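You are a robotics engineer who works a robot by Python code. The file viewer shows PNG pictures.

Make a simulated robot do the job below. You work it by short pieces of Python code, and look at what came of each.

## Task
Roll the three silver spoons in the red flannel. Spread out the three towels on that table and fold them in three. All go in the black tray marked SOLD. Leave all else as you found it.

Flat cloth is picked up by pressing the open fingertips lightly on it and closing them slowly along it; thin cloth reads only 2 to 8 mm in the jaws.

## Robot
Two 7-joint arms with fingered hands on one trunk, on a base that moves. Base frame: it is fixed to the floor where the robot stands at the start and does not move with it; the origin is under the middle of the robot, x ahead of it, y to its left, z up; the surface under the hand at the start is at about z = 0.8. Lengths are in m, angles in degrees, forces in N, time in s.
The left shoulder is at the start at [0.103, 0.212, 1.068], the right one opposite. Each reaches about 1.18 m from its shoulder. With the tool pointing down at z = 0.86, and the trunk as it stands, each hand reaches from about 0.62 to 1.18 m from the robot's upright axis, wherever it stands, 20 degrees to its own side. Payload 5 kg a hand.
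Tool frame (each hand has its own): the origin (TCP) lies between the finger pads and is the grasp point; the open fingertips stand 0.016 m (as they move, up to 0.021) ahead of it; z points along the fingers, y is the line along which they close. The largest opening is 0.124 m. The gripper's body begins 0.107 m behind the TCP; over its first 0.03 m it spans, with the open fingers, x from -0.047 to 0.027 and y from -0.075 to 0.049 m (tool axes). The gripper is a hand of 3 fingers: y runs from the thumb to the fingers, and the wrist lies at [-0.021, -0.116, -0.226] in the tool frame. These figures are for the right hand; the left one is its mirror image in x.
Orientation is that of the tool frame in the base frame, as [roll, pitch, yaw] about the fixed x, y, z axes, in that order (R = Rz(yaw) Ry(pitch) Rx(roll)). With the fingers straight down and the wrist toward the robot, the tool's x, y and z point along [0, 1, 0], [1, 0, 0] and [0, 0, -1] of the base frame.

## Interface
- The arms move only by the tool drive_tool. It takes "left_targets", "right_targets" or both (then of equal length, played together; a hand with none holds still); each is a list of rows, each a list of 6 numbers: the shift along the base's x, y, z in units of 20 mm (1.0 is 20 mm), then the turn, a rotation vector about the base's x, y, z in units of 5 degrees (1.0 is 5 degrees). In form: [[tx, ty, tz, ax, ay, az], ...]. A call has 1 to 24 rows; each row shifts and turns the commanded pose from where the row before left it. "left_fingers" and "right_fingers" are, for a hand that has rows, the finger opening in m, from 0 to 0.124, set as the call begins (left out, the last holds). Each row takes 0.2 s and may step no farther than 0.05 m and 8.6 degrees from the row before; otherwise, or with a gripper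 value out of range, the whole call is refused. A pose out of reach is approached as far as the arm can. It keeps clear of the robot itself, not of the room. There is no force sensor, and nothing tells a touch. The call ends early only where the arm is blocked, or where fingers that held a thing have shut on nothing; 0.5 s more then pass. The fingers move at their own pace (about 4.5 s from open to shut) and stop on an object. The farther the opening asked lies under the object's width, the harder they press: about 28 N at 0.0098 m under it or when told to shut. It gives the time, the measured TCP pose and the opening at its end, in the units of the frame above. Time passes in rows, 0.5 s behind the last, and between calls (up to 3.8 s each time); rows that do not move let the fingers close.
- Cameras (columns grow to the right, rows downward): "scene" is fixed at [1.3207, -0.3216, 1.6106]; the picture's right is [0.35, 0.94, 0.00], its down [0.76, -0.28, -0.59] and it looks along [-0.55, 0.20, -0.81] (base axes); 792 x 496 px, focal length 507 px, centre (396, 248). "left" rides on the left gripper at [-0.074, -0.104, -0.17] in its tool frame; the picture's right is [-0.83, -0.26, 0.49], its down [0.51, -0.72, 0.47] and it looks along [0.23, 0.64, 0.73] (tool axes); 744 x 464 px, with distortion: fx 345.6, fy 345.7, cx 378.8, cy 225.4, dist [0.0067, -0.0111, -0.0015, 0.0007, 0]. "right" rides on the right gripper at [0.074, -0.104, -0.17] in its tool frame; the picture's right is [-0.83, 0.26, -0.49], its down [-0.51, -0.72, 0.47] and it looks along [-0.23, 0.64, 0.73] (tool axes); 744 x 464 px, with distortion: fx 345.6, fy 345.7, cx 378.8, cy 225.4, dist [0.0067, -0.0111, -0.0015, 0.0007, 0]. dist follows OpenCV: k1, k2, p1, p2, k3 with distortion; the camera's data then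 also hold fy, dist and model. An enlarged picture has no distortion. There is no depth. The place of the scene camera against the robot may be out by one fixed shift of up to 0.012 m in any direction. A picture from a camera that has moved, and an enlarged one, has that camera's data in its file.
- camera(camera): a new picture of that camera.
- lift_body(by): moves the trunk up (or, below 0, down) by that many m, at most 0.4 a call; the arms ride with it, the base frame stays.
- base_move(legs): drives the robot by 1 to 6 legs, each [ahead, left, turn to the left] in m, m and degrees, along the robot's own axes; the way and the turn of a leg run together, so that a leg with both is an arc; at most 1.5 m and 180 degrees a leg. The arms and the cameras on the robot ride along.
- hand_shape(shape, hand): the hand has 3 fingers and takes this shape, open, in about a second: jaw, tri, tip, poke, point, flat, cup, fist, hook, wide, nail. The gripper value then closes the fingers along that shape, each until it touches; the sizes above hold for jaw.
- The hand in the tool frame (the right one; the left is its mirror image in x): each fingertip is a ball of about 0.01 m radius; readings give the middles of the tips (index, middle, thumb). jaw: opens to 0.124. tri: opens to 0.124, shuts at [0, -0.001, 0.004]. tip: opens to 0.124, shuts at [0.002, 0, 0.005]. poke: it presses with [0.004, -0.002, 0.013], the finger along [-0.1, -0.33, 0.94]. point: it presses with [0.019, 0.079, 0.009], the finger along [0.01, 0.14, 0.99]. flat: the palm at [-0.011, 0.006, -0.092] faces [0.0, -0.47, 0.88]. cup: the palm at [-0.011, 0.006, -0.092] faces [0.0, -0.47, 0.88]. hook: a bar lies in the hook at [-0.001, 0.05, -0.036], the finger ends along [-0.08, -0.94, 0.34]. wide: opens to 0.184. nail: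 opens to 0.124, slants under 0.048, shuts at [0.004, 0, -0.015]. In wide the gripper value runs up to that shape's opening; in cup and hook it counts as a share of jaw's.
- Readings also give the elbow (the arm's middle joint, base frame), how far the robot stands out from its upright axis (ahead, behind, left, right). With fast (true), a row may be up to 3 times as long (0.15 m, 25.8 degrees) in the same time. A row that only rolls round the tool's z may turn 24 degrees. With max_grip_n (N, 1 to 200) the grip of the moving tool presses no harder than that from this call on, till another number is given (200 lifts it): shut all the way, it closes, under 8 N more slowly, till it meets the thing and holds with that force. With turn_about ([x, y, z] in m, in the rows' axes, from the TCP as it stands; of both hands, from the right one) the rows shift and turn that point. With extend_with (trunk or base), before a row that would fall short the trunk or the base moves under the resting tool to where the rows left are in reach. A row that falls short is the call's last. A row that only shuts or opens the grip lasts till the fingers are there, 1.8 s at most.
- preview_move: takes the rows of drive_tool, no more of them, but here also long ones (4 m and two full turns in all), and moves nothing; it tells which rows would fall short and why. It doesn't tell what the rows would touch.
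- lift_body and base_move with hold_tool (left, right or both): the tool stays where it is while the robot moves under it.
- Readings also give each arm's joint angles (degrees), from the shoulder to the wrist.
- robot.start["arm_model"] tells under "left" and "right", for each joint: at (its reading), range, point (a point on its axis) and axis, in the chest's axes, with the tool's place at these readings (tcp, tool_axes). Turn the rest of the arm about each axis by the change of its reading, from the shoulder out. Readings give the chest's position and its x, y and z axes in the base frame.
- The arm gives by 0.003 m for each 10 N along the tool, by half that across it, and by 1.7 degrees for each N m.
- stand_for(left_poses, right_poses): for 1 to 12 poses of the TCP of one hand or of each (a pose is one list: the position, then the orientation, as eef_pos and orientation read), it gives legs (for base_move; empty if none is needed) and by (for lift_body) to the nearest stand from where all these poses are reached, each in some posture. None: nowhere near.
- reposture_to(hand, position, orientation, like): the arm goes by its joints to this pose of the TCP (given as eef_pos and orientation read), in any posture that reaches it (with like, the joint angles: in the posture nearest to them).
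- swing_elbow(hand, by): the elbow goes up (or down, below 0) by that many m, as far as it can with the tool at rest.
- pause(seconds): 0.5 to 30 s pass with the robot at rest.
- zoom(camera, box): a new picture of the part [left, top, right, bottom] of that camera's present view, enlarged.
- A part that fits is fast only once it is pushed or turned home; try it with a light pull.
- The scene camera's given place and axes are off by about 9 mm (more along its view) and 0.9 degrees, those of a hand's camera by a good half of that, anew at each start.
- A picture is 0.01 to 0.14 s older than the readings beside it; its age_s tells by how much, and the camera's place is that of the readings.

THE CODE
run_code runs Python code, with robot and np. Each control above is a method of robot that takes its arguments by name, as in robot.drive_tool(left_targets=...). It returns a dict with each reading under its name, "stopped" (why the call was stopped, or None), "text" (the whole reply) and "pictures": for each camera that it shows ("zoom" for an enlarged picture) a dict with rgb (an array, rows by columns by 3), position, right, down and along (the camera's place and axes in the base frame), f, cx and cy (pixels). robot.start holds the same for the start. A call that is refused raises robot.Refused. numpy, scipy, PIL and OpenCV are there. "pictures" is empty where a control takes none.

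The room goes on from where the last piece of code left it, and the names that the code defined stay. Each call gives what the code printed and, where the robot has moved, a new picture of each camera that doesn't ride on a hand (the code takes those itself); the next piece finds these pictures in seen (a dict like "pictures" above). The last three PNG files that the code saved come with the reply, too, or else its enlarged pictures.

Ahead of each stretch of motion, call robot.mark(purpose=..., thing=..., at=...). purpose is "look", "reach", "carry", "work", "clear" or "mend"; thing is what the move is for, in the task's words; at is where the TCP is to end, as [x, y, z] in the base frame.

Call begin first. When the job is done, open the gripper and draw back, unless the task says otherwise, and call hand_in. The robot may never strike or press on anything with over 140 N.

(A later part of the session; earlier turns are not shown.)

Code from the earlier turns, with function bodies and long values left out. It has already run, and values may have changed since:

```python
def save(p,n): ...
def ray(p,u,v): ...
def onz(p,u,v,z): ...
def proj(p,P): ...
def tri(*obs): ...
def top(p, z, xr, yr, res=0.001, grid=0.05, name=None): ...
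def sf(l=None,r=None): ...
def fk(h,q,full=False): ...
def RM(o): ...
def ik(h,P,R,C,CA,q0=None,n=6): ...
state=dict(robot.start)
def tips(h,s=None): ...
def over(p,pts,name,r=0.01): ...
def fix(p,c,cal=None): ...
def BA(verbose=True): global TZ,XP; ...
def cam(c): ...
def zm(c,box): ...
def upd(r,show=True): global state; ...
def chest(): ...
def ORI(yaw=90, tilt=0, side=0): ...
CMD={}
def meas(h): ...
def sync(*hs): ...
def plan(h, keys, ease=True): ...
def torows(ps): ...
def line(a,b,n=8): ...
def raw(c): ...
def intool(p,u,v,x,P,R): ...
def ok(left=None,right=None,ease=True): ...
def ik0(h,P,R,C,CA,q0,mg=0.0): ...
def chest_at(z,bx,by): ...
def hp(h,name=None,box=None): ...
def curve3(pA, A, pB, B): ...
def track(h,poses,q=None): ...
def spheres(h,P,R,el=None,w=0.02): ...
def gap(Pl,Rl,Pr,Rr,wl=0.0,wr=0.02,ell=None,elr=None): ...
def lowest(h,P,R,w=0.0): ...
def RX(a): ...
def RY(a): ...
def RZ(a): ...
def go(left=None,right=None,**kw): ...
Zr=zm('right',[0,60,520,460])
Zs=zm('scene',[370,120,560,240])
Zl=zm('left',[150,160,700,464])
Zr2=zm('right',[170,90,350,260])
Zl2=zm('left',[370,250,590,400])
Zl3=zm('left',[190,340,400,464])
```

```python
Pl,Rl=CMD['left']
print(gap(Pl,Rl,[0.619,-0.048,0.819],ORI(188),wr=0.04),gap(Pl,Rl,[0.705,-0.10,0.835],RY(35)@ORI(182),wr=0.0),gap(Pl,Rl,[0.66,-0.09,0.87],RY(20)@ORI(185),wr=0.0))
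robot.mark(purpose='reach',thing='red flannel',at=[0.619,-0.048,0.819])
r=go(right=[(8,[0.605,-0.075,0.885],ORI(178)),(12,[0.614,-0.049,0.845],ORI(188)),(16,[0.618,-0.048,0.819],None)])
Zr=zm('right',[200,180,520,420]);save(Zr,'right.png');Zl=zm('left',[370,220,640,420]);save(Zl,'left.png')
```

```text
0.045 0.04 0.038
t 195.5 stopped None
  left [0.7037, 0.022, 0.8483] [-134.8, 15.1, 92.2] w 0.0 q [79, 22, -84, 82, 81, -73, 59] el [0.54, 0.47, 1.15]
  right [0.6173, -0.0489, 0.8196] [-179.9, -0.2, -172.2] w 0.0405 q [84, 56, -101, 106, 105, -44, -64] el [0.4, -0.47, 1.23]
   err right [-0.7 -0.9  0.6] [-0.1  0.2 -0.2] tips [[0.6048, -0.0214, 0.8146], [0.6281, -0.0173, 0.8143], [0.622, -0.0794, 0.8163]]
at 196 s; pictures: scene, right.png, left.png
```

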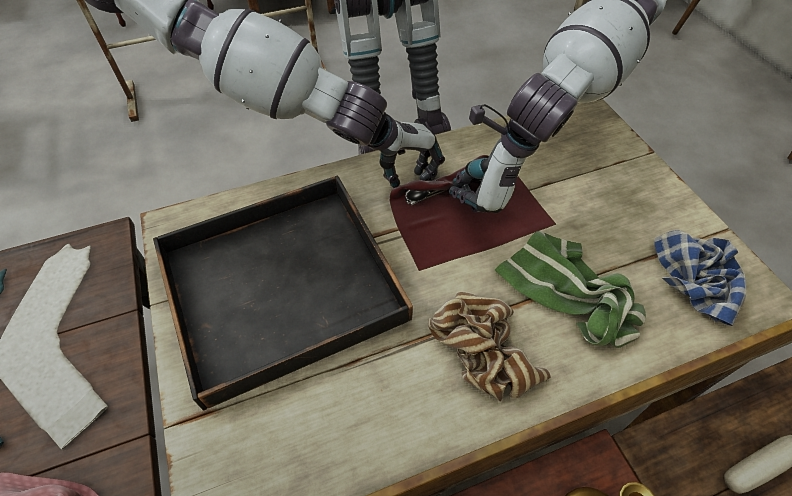

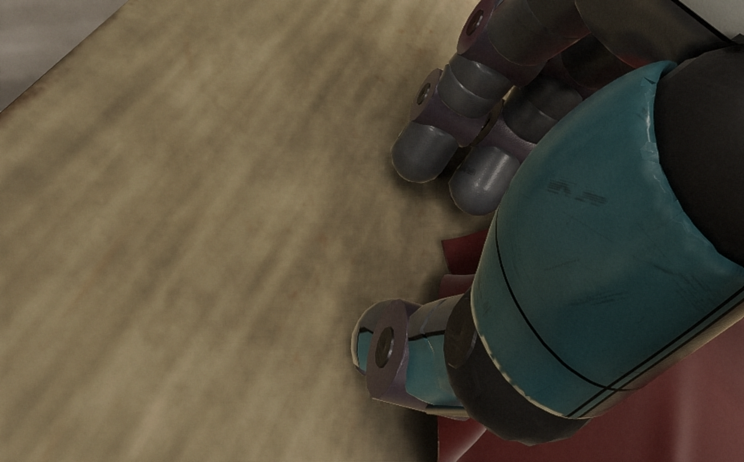

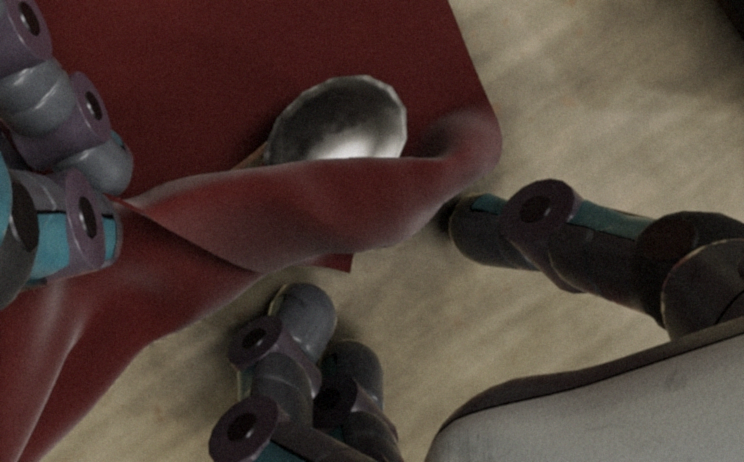

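```python
r=go(right=[(3,[0.625,-0.047,0.8185],None),(10,None,None)],rf=0.0,max_grip_n=10)
robot.mark(purpose='work',thing='red flannel',at=[0.705,-0.10,0.835])
r=go(right=[(3,[0.62,-0.055,0.838],None),(7,[0.63,-0.08,0.862],RY(8)@ORI(185))])
print(state['right_fingertips'])
Zr=zm('right',[200,180,620,460]);save(Zr,'right.png');Zl=zm('left',[300,200,640,440]);save(Zl,'left.png');save(zm('scene',[370,120,560,240]),'z1.png')
```

```text
t 198.0 stopped None
  left [0.7035, 0.0217, 0.8481] [-134.8, 15.1, 92.2] w 0.0 q [79, 22, -84, 82, 81, -73, 59] el [0.54, 0.47, 1.15]
  right [0.625, -0.0484, 0.8201] [-179.7, -0.2, -172.2] w 0.0 q [84, 55, -101, 105, 106, -44, -64] el [0.4, -0.47, 1.23]
   err right [ 0.  -1.4  1.6] [-0.3  0.2 -0.2] tips [[0.6155, -0.0455, 0.8149], [0.6395, -0.0447, 0.8157], [0.6267, -0.0574, 0.8162]]
t 199.9 stopped None
  left [0.7038, 0.0219, 0.8484] [-134.8, 15.1, 92.2] w 0.0 q [79, 22, -84, 82, 81, -73, 59] el [0.54, 0.47, 1.15]
  right [0.6297, -0.0804, 0.8622] [179.5, -8.3, -174.9] w 0.0 q [87, 57, -99, 102, 115, -53, -64] el [0.4, -0.48, 1.25]
   err right [-0.3 -0.4  0.2] [-0.2  0.3  0.1] tips [[0.6192, -0.0765, 0.8584], [0.6447, -0.079, 0.8559], [0.6302, -0.0871, 0.8578]]
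[[0.0094, 0.0048, 0.0053], [-0.0158, 0.0, 0.0041], [-0.0005, -0.0068, 0.0043]]
at 200 s; pictures: scene, right.png, left.png, z1.png
```

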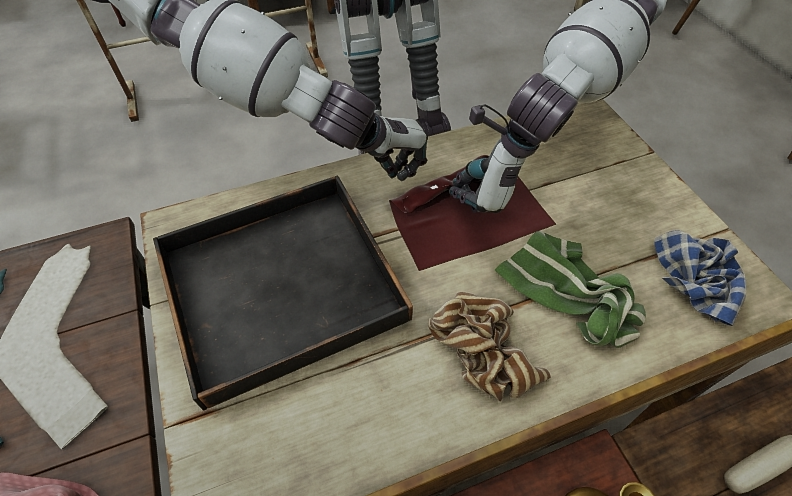

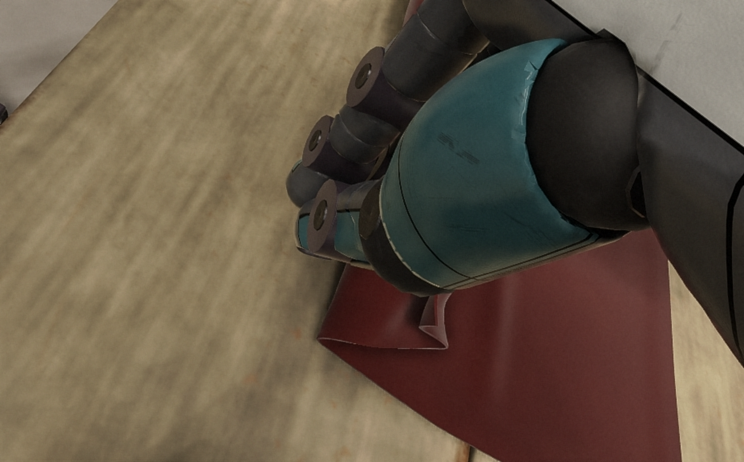

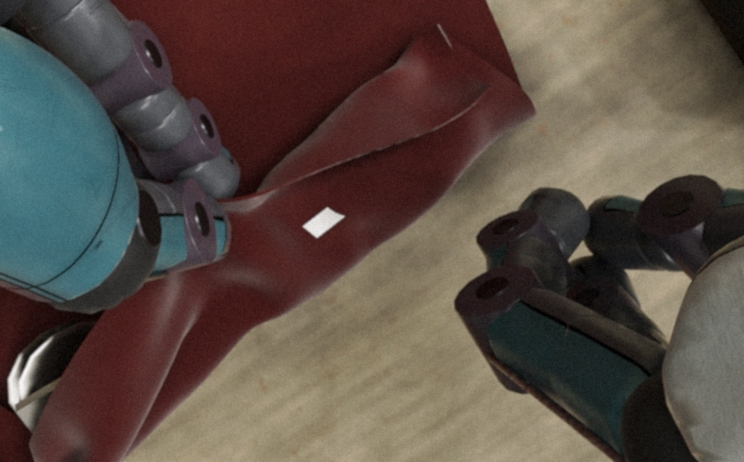

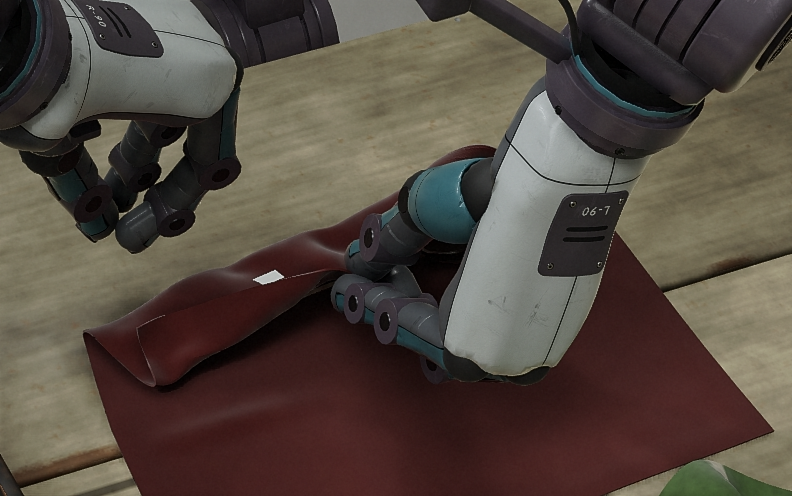

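```python
r=go(left=[(3,[0.705,0.022,0.842],None),(9,None,None)],right=[(9,[0.70,-0.13,0.90],RY(0)@ORI(180))],lf=0.03,rf=0.03)
robot.mark(purpose='reach',thing='red flannel',at=[0.675,0.14,0.82])
r=go(left=[(4,[0.728,0.03,0.868],RX(-12)@ORI(90,38)),(14,[0.70,0.16,0.90],ORI(45,8))],right=[(14,[0.80,-0.09,0.89],ORI(180))])
Zl=cam('left');save(Zl,'left.png');Zs=zm('scene',[380,130,560,243]);save(Zs,'z1.png');Zr=cam('right');save(Zr,'right.png')
```

```text
t 202.6 stopped None
  left [0.705, 0.0222, 0.8418] [-134.7, 15.1, 92.2] w 0.0304 q [78, 22, -84, 82, 81, -73, 58] el [0.54, 0.47, 1.14]
  right [0.6999, -0.1303, 0.8995] [-179.7, -0.4, 179.9] w 0.029 q [89, 60, -96, 99, 114, -52, -66] el [0.38, -0.49, 1.27]
   err left [ 0.   0.2 -0.2] [-0.1 -0.2  0.2] tips [[0.7189, 0.009, 0.824], [0.7192, 0.0315, 0.8164], [0.6829, 0.0259, 0.8583]]
   err right [-0.1 -0.3 -0.5] [-0.3  0.4 -0.1] tips [[0.6909, -0.1054, 0.8945], [0.7165, -0.1048, 0.8942], [0.7002, -0.1567, 0.8956]]
t 205.9 stopped None
  left [0.7, 0.1606, 0.8999] [-172.0, -0.1, 45.2] w 0.0304 q [84, 43, -91, 112, 56, -56, 30] el [0.47, 0.63, 1.22]
  right [0.7993, -0.0908, 0.8899] [-179.7, -0.4, 180.0] w 0.029 q [89, 48, -94, 82, 117, -56, -70] el [0.46, -0.42, 1.25]
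   err left [ 0.   0.6 -0.1] [ 0.1 -0.1  0.2] tips [[0.7105, 0.1381, 0.8915], [0.7284, 0.1537, 0.8911], [0.6803, 0.1803, 0.9003]]
   err right [-0.7 -0.8 -0.1] [-0.3  0.4  0. ] tips [[0.7903, -0.0659, 0.8849], [0.8159, -0.0652, 0.8846], [0.7997, -0.1172, 0.886]]
at 206 s; pictures: scene, left.png, z1.png, right.png
```

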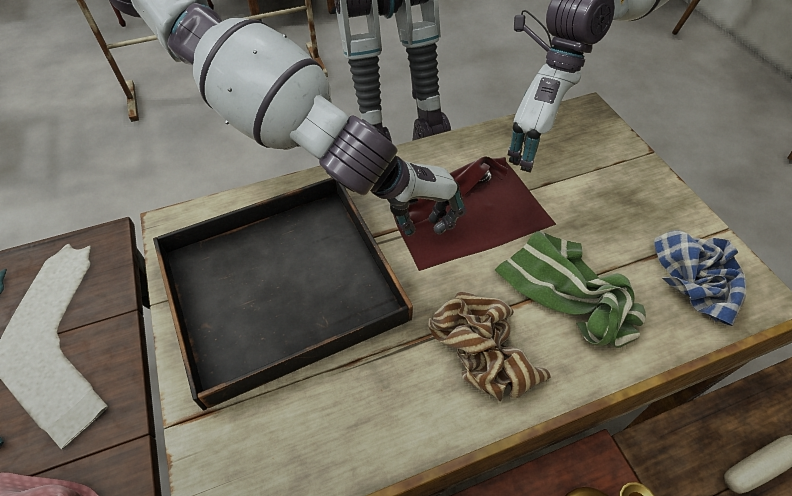

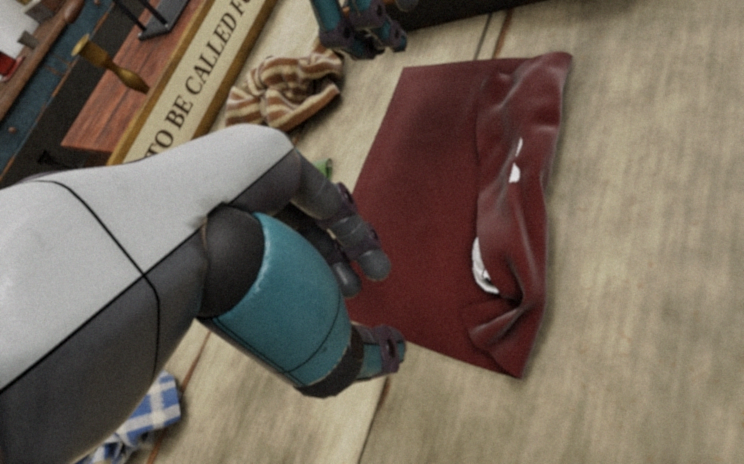

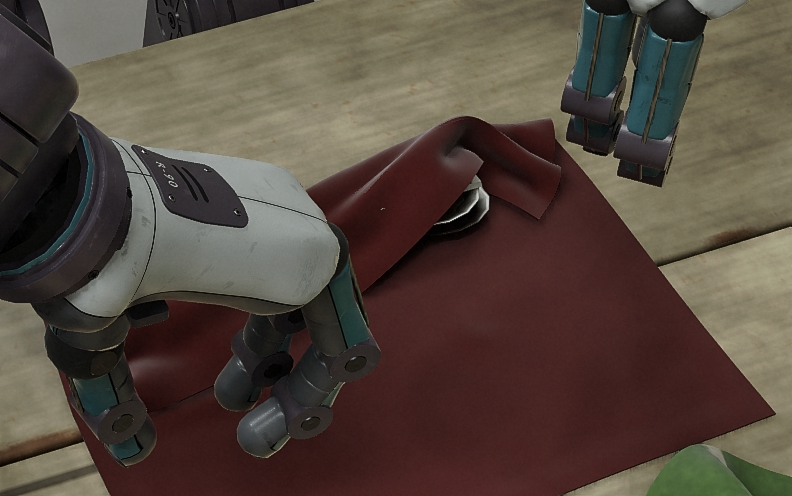

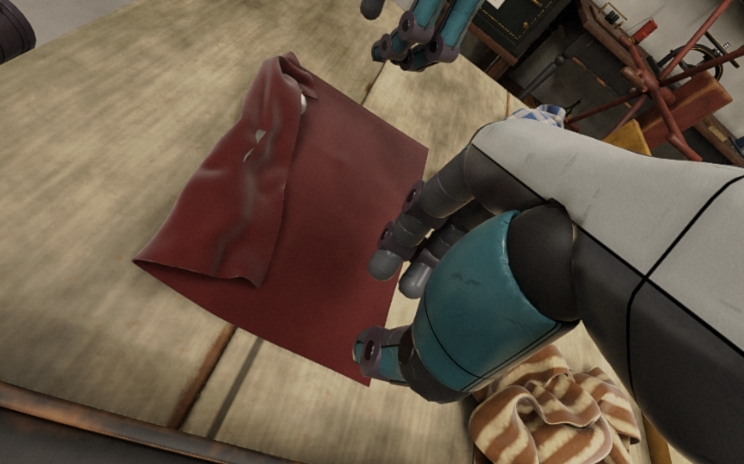

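```python
S=cam('scene');fl=onz(S,555.5,224,0.804);fr=onz(S,420,270,0.804);print(fl,fr,onz(Zr,369,386,0.805),onz(Zl,403,67,0.803))
robot.mark(purpose='reach',thing='red flannel',at=[0.826,-0.08,0.818])
r=go(left=[(7,[0.805,0.157,0.865],ORI(2)),(12,[0.813,0.156,0.8165],None)],right=[(7,[0.826,-0.08,0.85],ORI(182)),(12,[0.826,-0.08,0.8195],None)],lf=0.03,rf=0.03)
Zl=hp('left');Zr=hp('right')
```

```text
[0.82342556 0.18585252 0.804     ] [ 0.8331318  -0.10844613  0.804     ] [ 0.83924643 -0.11121126  0.805     ] [ 0.83631377 -0.11278797  0.803     ]
t 209.0 stopped None
  left [0.8125, 0.156, 0.8165] [-180.0, 0.0, 2.2] w 0.0304 q [79, 32, -87, 76, 103, -50, -57] el [0.51, 0.55, 1.17]
  right [0.8259, -0.0804, 0.8212] [-180.0, -0.1, -178.3] w 0.0293 q [84, 41, -93, 71, 119, -56, -78] el [0.48, -0.38, 1.21]
   err left [-0.5  0.   0. ] [0.  0.  0.2] tips [[0.8048, 0.1315, 0.8114], [0.8286, 0.1306, 0.8112], [0.8115, 0.1836, 0.813]]
   err right [-0.1 -0.4  1.7] [-0.   0.1 -0.3] tips [[0.8162, -0.0558, 0.8163], [0.8417, -0.0543, 0.8161], [0.8271, -0.1068, 0.8172]]
at 209 s; pictures: scene, left.png, right.png
```

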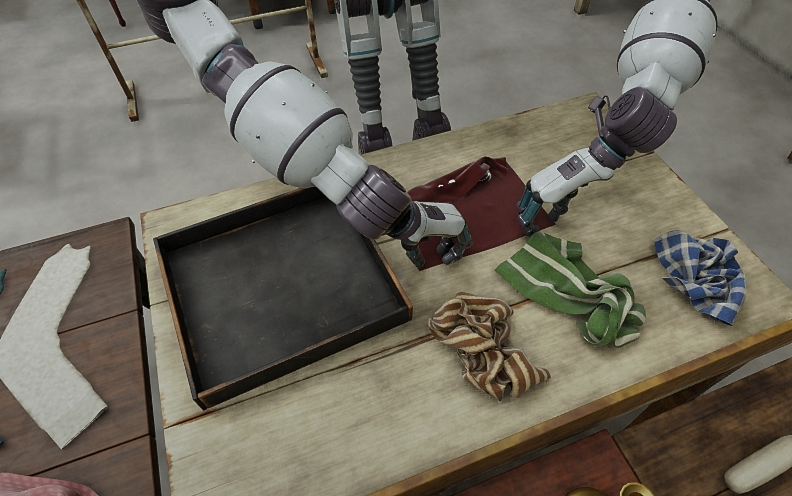

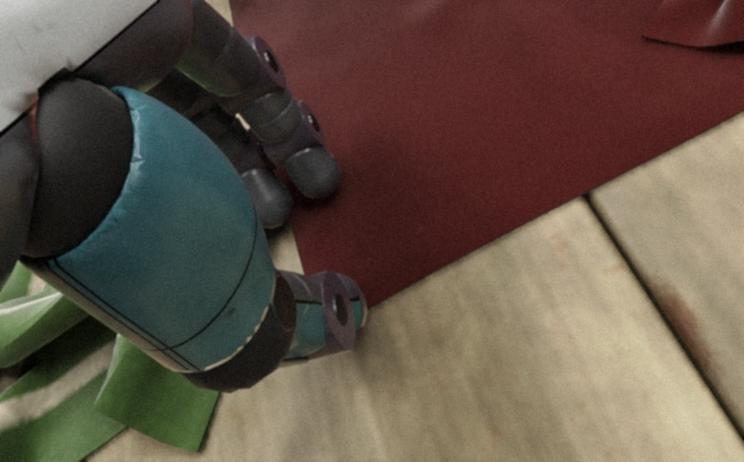

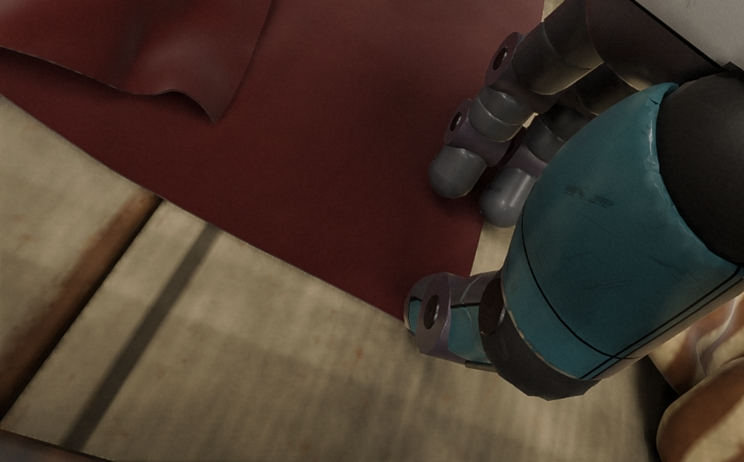

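```python
r=go(left=[(2,[0.812,0.155,0.812],None)],right=[(2,[0.825,-0.079,0.819],None)])
zl=meas('left')[0][2]; zl=min(0.8135,zl-0.002) if zl>0.8128 else 0.8095
r=go(left=[(1,[0.812,0.154,zl],None),(6,[0.812,0.143,zl],None),(9,None,None)],right=[(6,[0.825,-0.067,0.819],None),(9,None,None)],lf=0.0,rf=0.0,max_grip_n=14,ease=False)
robot.mark(purpose='work',thing='red flannel',at=[0.60,-0.067,0.84])
r=go(left=[(4,[0.806,0.143,0.845],RY(-5)@ORI(2))],right=[(4,[0.819,-0.067,0.85],RY(-5)@ORI(182))])
Zl=hp('left');Zr=hp('right');save(zm('scene',[370,130,600,275]),'z1.png')
```

```text
t 209.9 stopped None
  left [0.8124, 0.1555, 0.8162] [-179.9, 0.0, 2.3] w 0.031 q [79, 32, -87, 76, 103, -50, -57] el [0.51, 0.55, 1.16]
  right [0.8248, -0.08, 0.821] [-179.9, 0.0, -178.3] w 0.0301 q [84, 41, -93, 71, 119, -56, -78] el [0.48, -0.38, 1.21]
   err left [0.4 0.5 4.2] [0.1 0.  0.3] tips [[0.8048, 0.131, 0.8111], [0.8285, 0.1324, 0.8105], [0.8114, 0.1831, 0.8127]]
   err right [-0.2 -1.   2. ] [-0.1 -0.  -0.3] tips [[0.8164, -0.0553, 0.8158], [0.8395, -0.0546, 0.8163], [0.8266, -0.1063, 0.817]]
t 212.3 stopped None
  left [0.8114, 0.1433, 0.8165] [-180.0, 0.0, 2.2] w 0.0 q [80, 31, -87, 76, 102, -50, -56] el [0.51, 0.55, 1.16]
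  right [0.8238, -0.067, 0.8217] [-179.8, -0.1, -178.0] w 0.0 q [85, 40, -94, 72, 119, -55, -77] el [0.49, -0.38, 1.21]
   err left [-0.6  0.3  3. ] [0.  0.  0.2] tips [[0.8029, 0.1388, 0.8115], [0.828, 0.1443, 0.8136], [0.8124, 0.1498, 0.8135]]
   err right [-1.2  0.   2.7] [-0.2  0.1  0. ] tips [[0.8158, -0.0632, 0.8169], [0.8387, -0.0628, 0.8169], [0.8274, -0.0775, 0.8168]]
t 214.4 stopped None
  left [0.806, 0.1429, 0.8448] [179.8, -4.9, 2.2] w 0.0 q [82, 34, -88, 84, 97, -46, -51] el [0.51, 0.57, 1.18]
  right [0.8194, -0.0671, 0.8502] [-179.6, 4.8, -177.9] w 0.0 q [86, 44, -94, 79, 115, -51, -75] el [0.47, -0.4, 1.23]
   err left [ 0.  -0.1 -0.2] [-0.   0.1  0.2] tips [[0.7975, 0.1354, 0.8392], [0.8216, 0.1379, 0.8415], [0.8073, 0.1494, 0.8419]]
   err right [ 0.4 -0.1  0.2] [-0.2  0.2  0.1] tips [[0.8118, -0.0633, 0.8447], [0.8346, -0.0629, 0.8466], [0.8234, -0.0776, 0.8457]]
at 214 s; pictures: scene, left.png, right.png, z1.png
```

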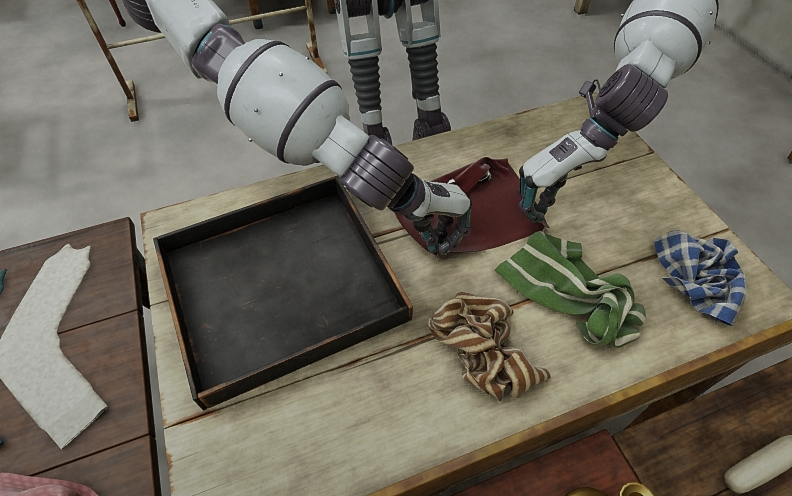

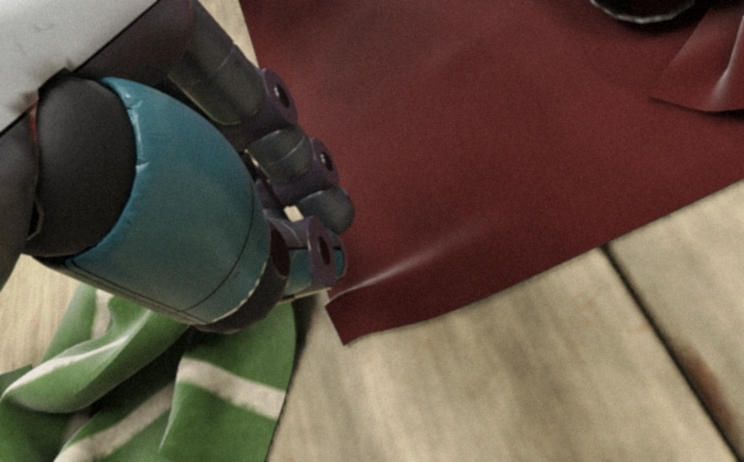

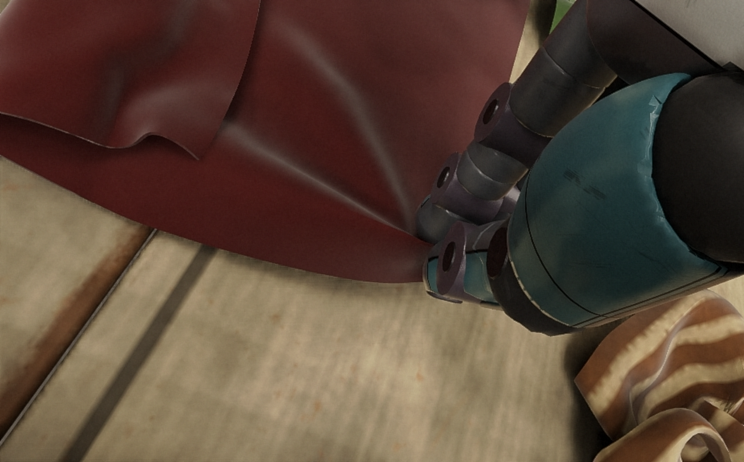

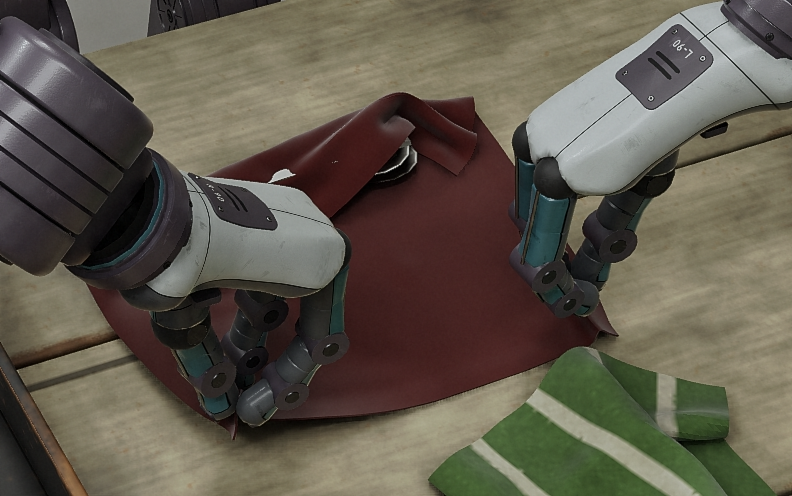

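```python
print([onz(Zl,u,v,0.802).round(4).tolist() for u,v in ((345,346),(450,313),(600,245),(262,90),(290,200))])
robot.mark(purpose='mend',thing='red flannel',at=[0.80,0.146,0.814])
r=go(left=[(6,[0.80,0.145,0.838],ORI(2)),(10,[0.80,0.145,0.814],None)],lf=0.042)
Zl=hp('left')
```

```text
[[0.8276, 0.1681, 0.802], [0.7817, 0.1737, 0.802], [0.7243, 0.1743, 0.802], [0.8397, 0.0166, 0.802], [0.8376, 0.0933, 0.802]]
t 216.9 stopped None
  left [0.7993, 0.1442, 0.8168] [179.6, 0.0, 2.1] w 0.0398 q [80, 32, -88, 78, 102, -49, -55] el [0.51, 0.55, 1.17]
  right [0.8183, -0.0673, 0.8506] [-179.6, 4.9, -178.0] w 0.0 q [86, 44, -94, 79, 115, -51, -75] el [0.47, -0.4, 1.23]
   err left [-0.7 -0.8  2.8] [-0.4 -0.   0.1] tips [[0.7928, 0.1141, 0.8126], [0.8163, 0.1138, 0.8123], [0.7981, 0.1759, 0.8122]]
at 217 s; pictures: scene, left.png
```

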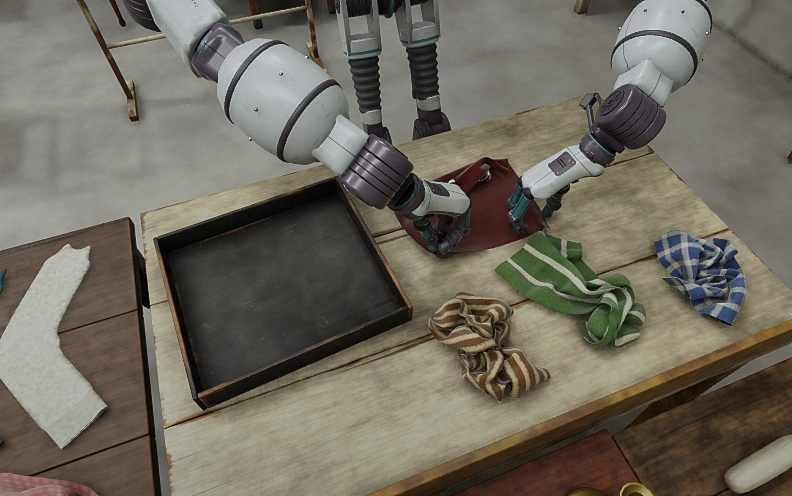

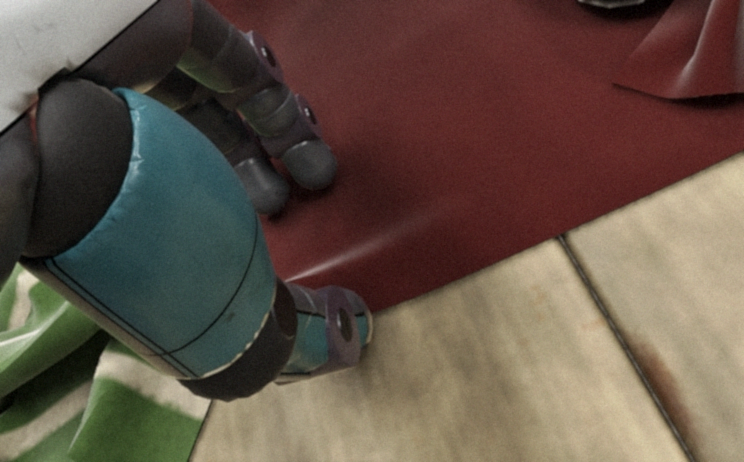

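```python
r=go(left=[(1,[0.801,0.144,0.82],None),(2,[0.803,0.138,0.82],None),(4,[0.803,0.137,0.8145],None)],ease=False,show=False)
r=go(left=[(8,[0.803,0.128,0.8145],None),(11,None,None)],lf=0.0,max_grip_n=12,ease=False)
robot.mark(purpose='work',thing='red flannel',at=[0.61,0.135,0.84])
r=go(left=[(4,[0.796,0.132,0.846],RY(-5)@ORI(2))])
Zl=hp('left');save(zm('scene',[370,130,600,275]),'z1.png')
```

```text
t 221.0 stopped None
  left [0.8024, 0.1263, 0.8171] [179.8, -0.3, 1.9] w 0.0 q [80, 31, -88, 78, 101, -49, -54] el [0.51, 0.54, 1.17]
  right [0.8184, -0.0666, 0.8506] [-179.7, 4.9, -177.9] w 0.0 q [86, 44, -94, 79, 115, -51, -75] el [0.47, -0.4, 1.23]
   err left [-0.6 -1.7  2.6] [-0.2 -0.3 -0.1] tips [[0.795, 0.1227, 0.8117], [0.8183, 0.1209, 0.8114], [0.8033, 0.1341, 0.8132]]
t 222.5 stopped None
  left [0.7955, 0.1323, 0.8451] [179.6, -4.7, 2.0] w 0.0 q [82, 34, -90, 85, 97, -45, -50] el [0.51, 0.57, 1.18]
  right [0.819, -0.0679, 0.8505] [-179.6, 4.9, -177.9] w 0.0 q [86, 45, -94, 80, 115, -51, -74] el [0.47, -0.4, 1.23]
   err left [-0.5  0.3 -0.9] [-0.2  0.3 -0. ] tips [[0.7886, 0.1287, 0.8391], [0.8121, 0.1288, 0.841], [0.7966, 0.1401, 0.8412]]
at 223 s; pictures: scene, left.png, z1.png
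```

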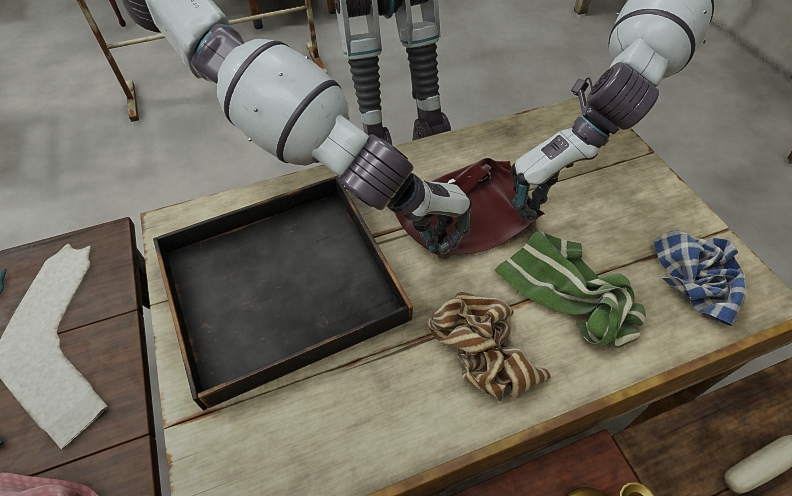

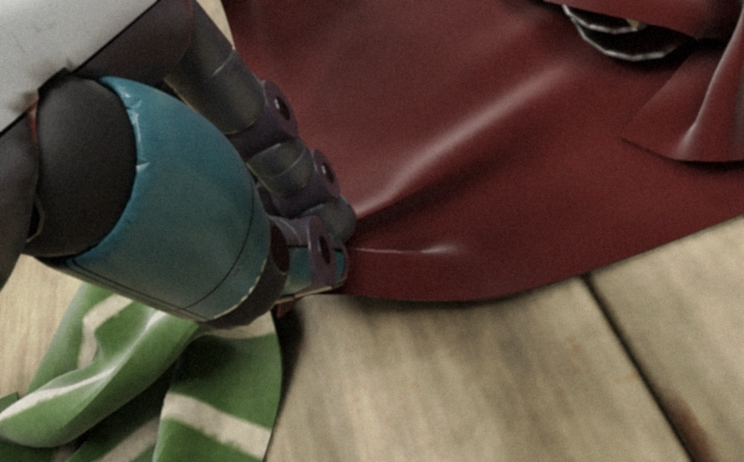

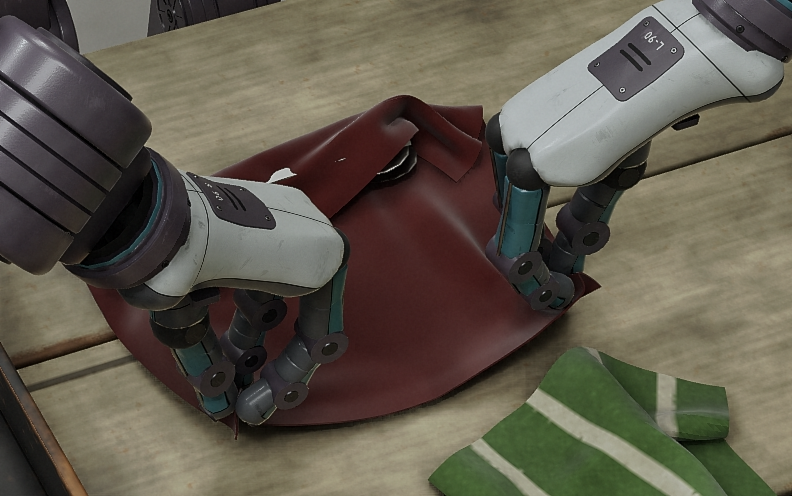

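```python
KL=[(4,[0.768,0.136,0.882],RY(-14)@ORI(2)),(9,[0.71,0.138,0.914],RY(-26)@ORI(2)),(13,[0.662,0.138,0.90],RY(-38)@ORI(2))]
KR=[(4,[0.785,-0.07,0.893],RY(-14)@ORI(182)),(9,[0.715,-0.072,0.933],RY(-26)@ORI(182)),(13,[0.655,-0.072,0.914],RY(-38)@ORI(182))]
print(ok(left=KL+[(18,[0.612,0.138,0.85],RY(-55)@ORI(2))],right=KR+[(18,[0.595,-0.072,0.852],RY(-55)@ORI(182))]))
r=go(left=KL,right=KR)
Zl=hp('left',box=[150,60,700,464]);Zr=hp('right',box=[44,60,594,464]);save(zm('scene',[350,100,580,245]),'z1.png')
```

```text
True
t 229.9 stopped None
  left [0.6618, 0.138, 0.899] [178.1, -38.0, 2.7] w 0.0 q [69, 50, -86, 125, 25, -40, -8] el [0.4, 0.67, 1.15]
  right [0.6556, -0.0725, 0.9149] [-178.3, 37.8, -177.6] w 0.0 q [81, 70, -97, 126, 47, -23, -31] el [0.31, -0.53, 1.26]
   err left [-0.2  0.  -1. ] [-0.3 -0.  -0. ] tips [[0.6593, 0.1344, 0.8902], [0.678, 0.1346, 0.9047], [0.6649, 0.1458, 0.8964]]
   err right [ 0.6 -0.5  0.9] [-0.1  0.2 -0.2] tips [[0.6522, -0.0687, 0.9062], [0.6703, -0.0683, 0.9202], [0.661, -0.0823, 0.9142]]
at 230 s; pictures: scene, left.png, right.png, z1.png
```

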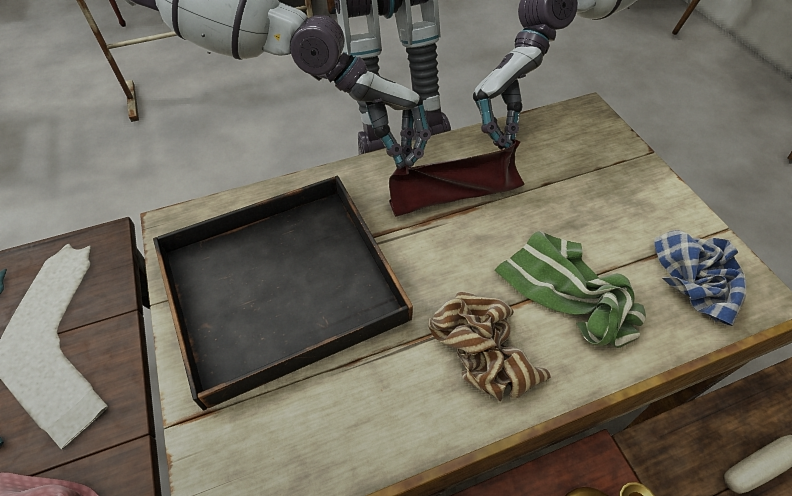

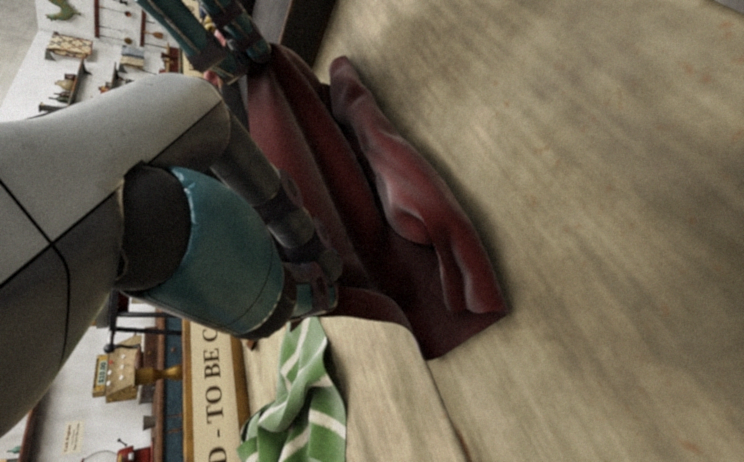

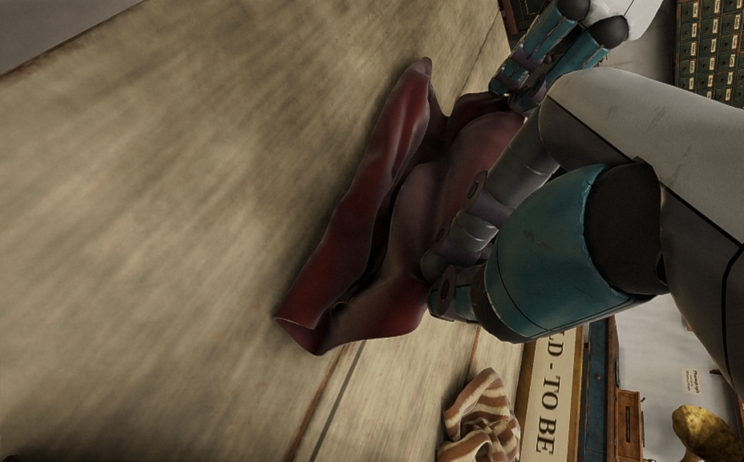

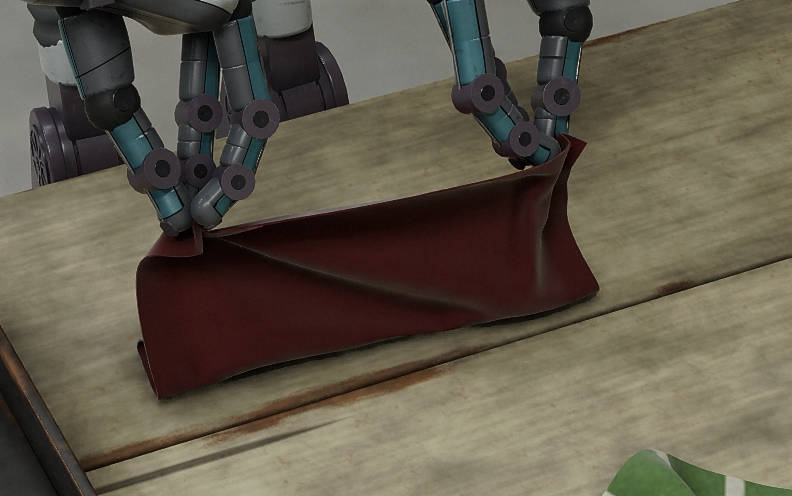

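```python
Zs=zm('scene',[350,100,580,245]);print([onz(Zs,u,v,0.804).round(3).tolist() for u,v in ((160,400),(400,338),(520,316),(598,293))])
print('near fold',onz(Zl,508,315,0.804).round(3),onz(Zr,275,319,0.806).round(3))
r=go(left=[(4,[0.628,0.138,0.875],RY(-47)@ORI(2)),(8,[0.608,0.138,0.846],RY(-55)@ORI(2))],right=[(4,[0.615,-0.072,0.882],RY(-47)@ORI(182)),(8,[0.592,-0.072,0.848],RY(-55)@ORI(182))])
Zl=hp('left',box=[150,60,700,464]);Zr=hp('right',box=[44,60,594,464]);Zs=zm('scene',[365,110,545,223]);save(Zs,'z1.png')
```

```text
[[0.696, -0.107, 0.804], [0.701, 0.046, 0.804], [0.71, 0.123, 0.804], [0.709, 0.176, 0.804]]
near fold [0.639 0.175 0.804] [ 0.66  -0.107  0.806]
t 233.7 stopped None
  left [0.6074, 0.1375, 0.8454] [177.2, -55.1, 3.3] w 0.0 q [47, 50, -80, 127, -15, -38, 0] el [0.31, 0.67, 1.07]
  right [0.592, -0.0723, 0.8487] [-177.2, 54.9, -176.5] w 0.0 q [39, 71, -71, 129, -17, -20, 2] el [0.21, -0.54, 1.18]
   err left [-0.6 -0.5 -0.6] [ 0.  -0.1 -0.1] tips [[0.6076, 0.1339, 0.8363], [0.6212, 0.134, 0.8556], [0.6111, 0.1453, 0.8439]]
   err right [ 0.  -0.3  0.7] [0.  0.1 0.1] tips [[0.5913, -0.0685, 0.8394], [0.6045, -0.0681, 0.8581], [0.5974, -0.0821, 0.8496]]
at 234 s; pictures: scene, left.png, right.png, z1.png
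```

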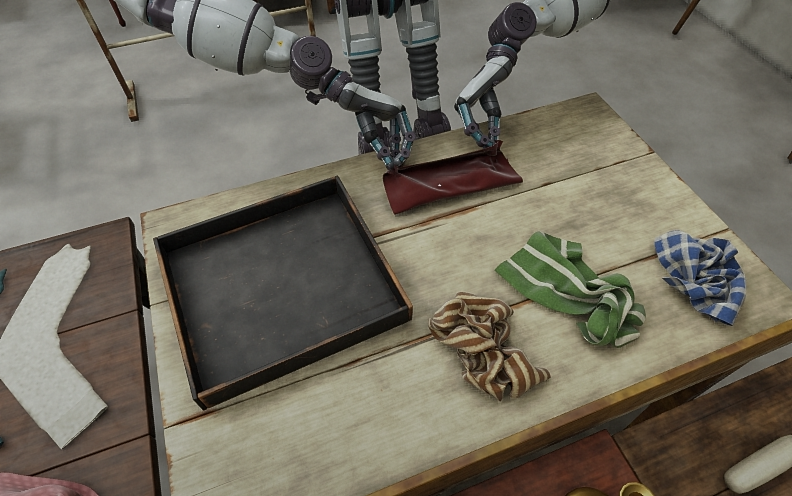

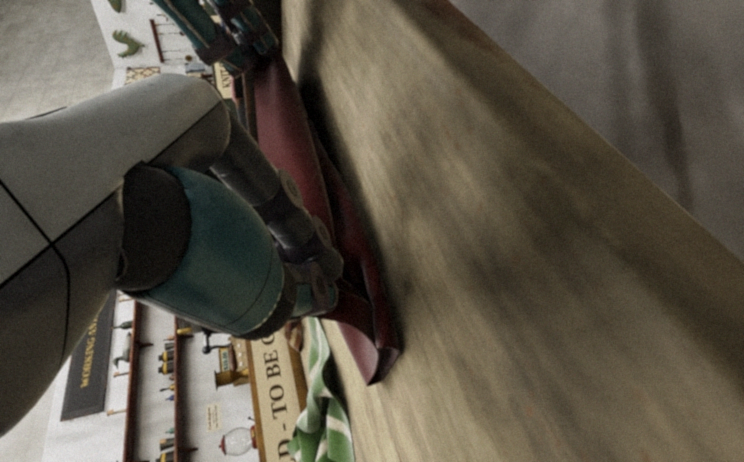

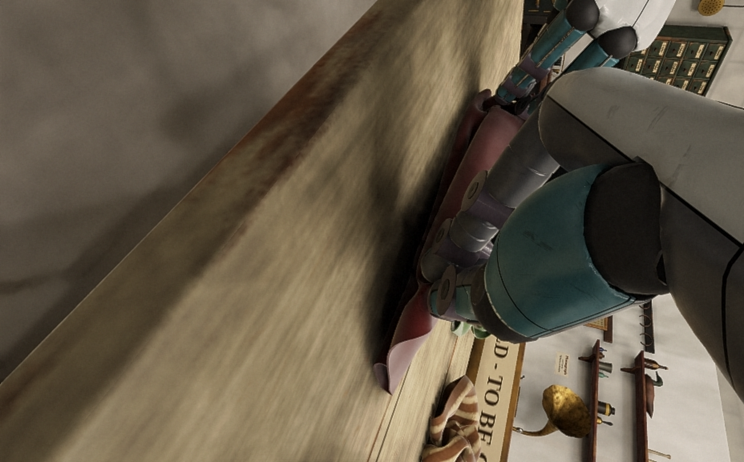

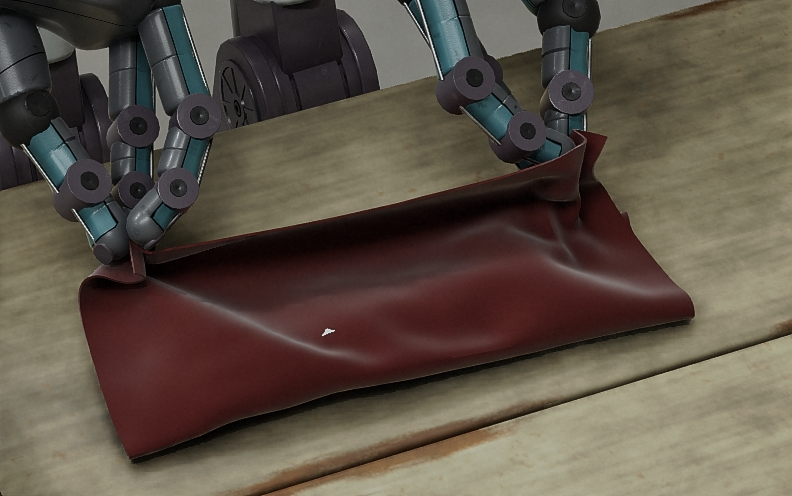

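```python
print([onz(Zs,u,v,0.804).round(3).tolist() for u,v in ((133,460),(330,398),(550,348),(694,316))])
r=go(left=[(6,[0.582,0.142,0.83],RY(-58)@ORI(2))],right=[(6,[0.578,-0.075,0.833],RY(-58)@ORI(182))])
Zl=hp('left',box=[250,200,600,464]);Zr=hp('right',box=[144,200,494,464]);Zs=zm('scene',[365,110,545,223]);save(Zs,'z1.png')
```

```text
[[0.691, -0.107, 0.804], [0.687, -0.007, 0.804], [0.694, 0.104, 0.804], [0.699, 0.179, 0.804]]
t 235.9 stopped None
  left [0.5813, 0.1423, 0.83] [176.8, -57.8, 3.5] w 0.0 q [41, 51, -79, 127, -25, -37, 2] el [0.28, 0.68, 1.05]
  right [0.578, -0.0753, 0.8339] [-176.4, 57.7, -176.0] w 0.0 q [29, 70, -65, 128, -29, -19, 7] el [0.19, -0.53, 1.16]
   err left [-0.7  0.3  0. ] [-0.   0.1 -0.3] tips [[0.5819, 0.1387, 0.8209], [0.5946, 0.1388, 0.8408], [0.5851, 0.1501, 0.8286]]
   err right [ 0.  -0.3  0.9] [-0.2  0.2 -0.1] tips [[0.5778, -0.0715, 0.8245], [0.5896, -0.0696, 0.8425], [0.5833, -0.0851, 0.8351]]
at 236 s; pictures: scene, left.png, right.png, z1.png
```

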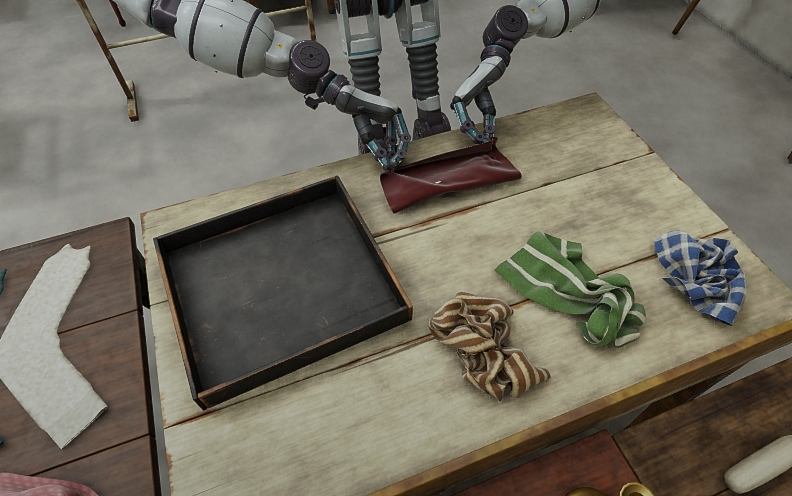

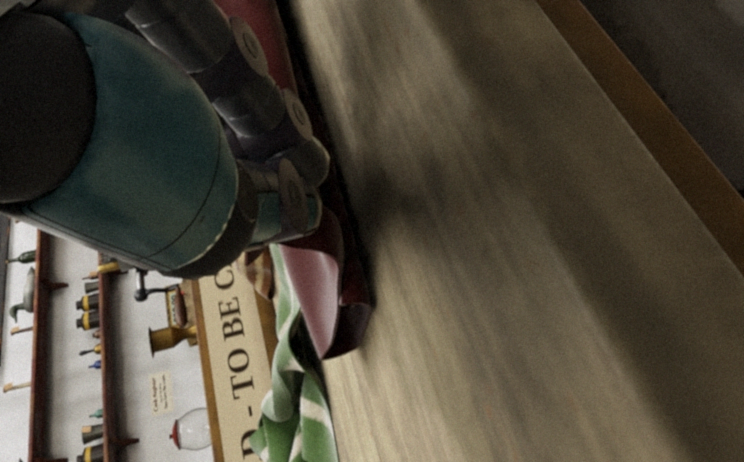

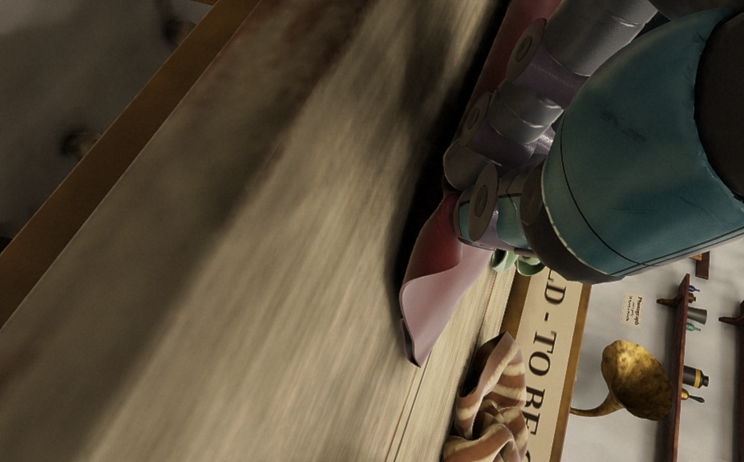

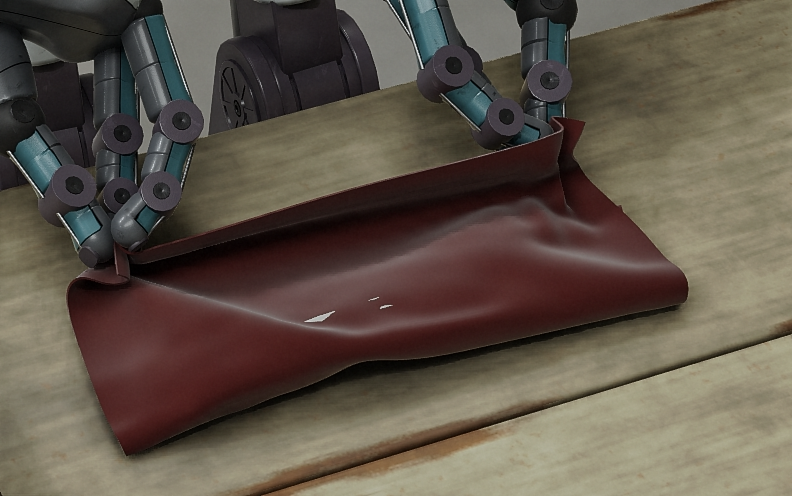

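```python
robot.mark(purpose='clear',thing='red flannel',at=[0.66,0.0,0.89])
r=go(left=[(8,None,None)],right=[(8,None,None)],lf=0.035,rf=0.035,show=False)
r=go(left=[(3,[0.562,0.146,0.843],None),(8,[0.58,0.19,0.89],RY(-30)@ORI(10)),(14,[0.66,0.27,0.92],ORI(30))],right=[(3,[0.558,-0.078,0.846],None),(8,[0.59,-0.07,0.893],RY(-30)@ORI(165)),(18,[0.66,0.01,0.89],ORI(105))],rf=0.07)
Zl=cam('left');save(Zl,'left.png');Zr=cam('right');save(Zr,'right.png');Zs=zm('scene',[365,110,545,223]);save(Zs,'z1.png')
```

```text
Traceback (most recent call last):
  File "code92", line 4, in <module>
    r=go(left=[(3,[0.562,0.146,0.843],None),(8,[0.58,0.19,0.89],RY(-30)@ORI(10)),(14,[0.66,0.27,0.92],ORI(30))],right=[(3,[0.558,-0.078,0.846],None),(8,[0.59,-0.07,0.893],RY(-30)@ORI(165)),(18,[0.66,0.01,0.89],ORI(105))],rf=0.07)
  File "code76", line 14, in go
    return _go2(left=left,right=right,**kw)
  File "code34", line 15, in go
    r=_go(left=left,right=right,**kw)
  File "code12", line 30, in go
    else: assert ms<=0.05*lim and mr<=8.6*lim,(h,ms,mr)
                 ^^^^^^^^^^^^^^^^^^^^^^^^^^^^
AssertionError: ('right', np.float64(0.01582138931952564), np.float64(8.692540537725437))
at 239 s; pictures: scene
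```

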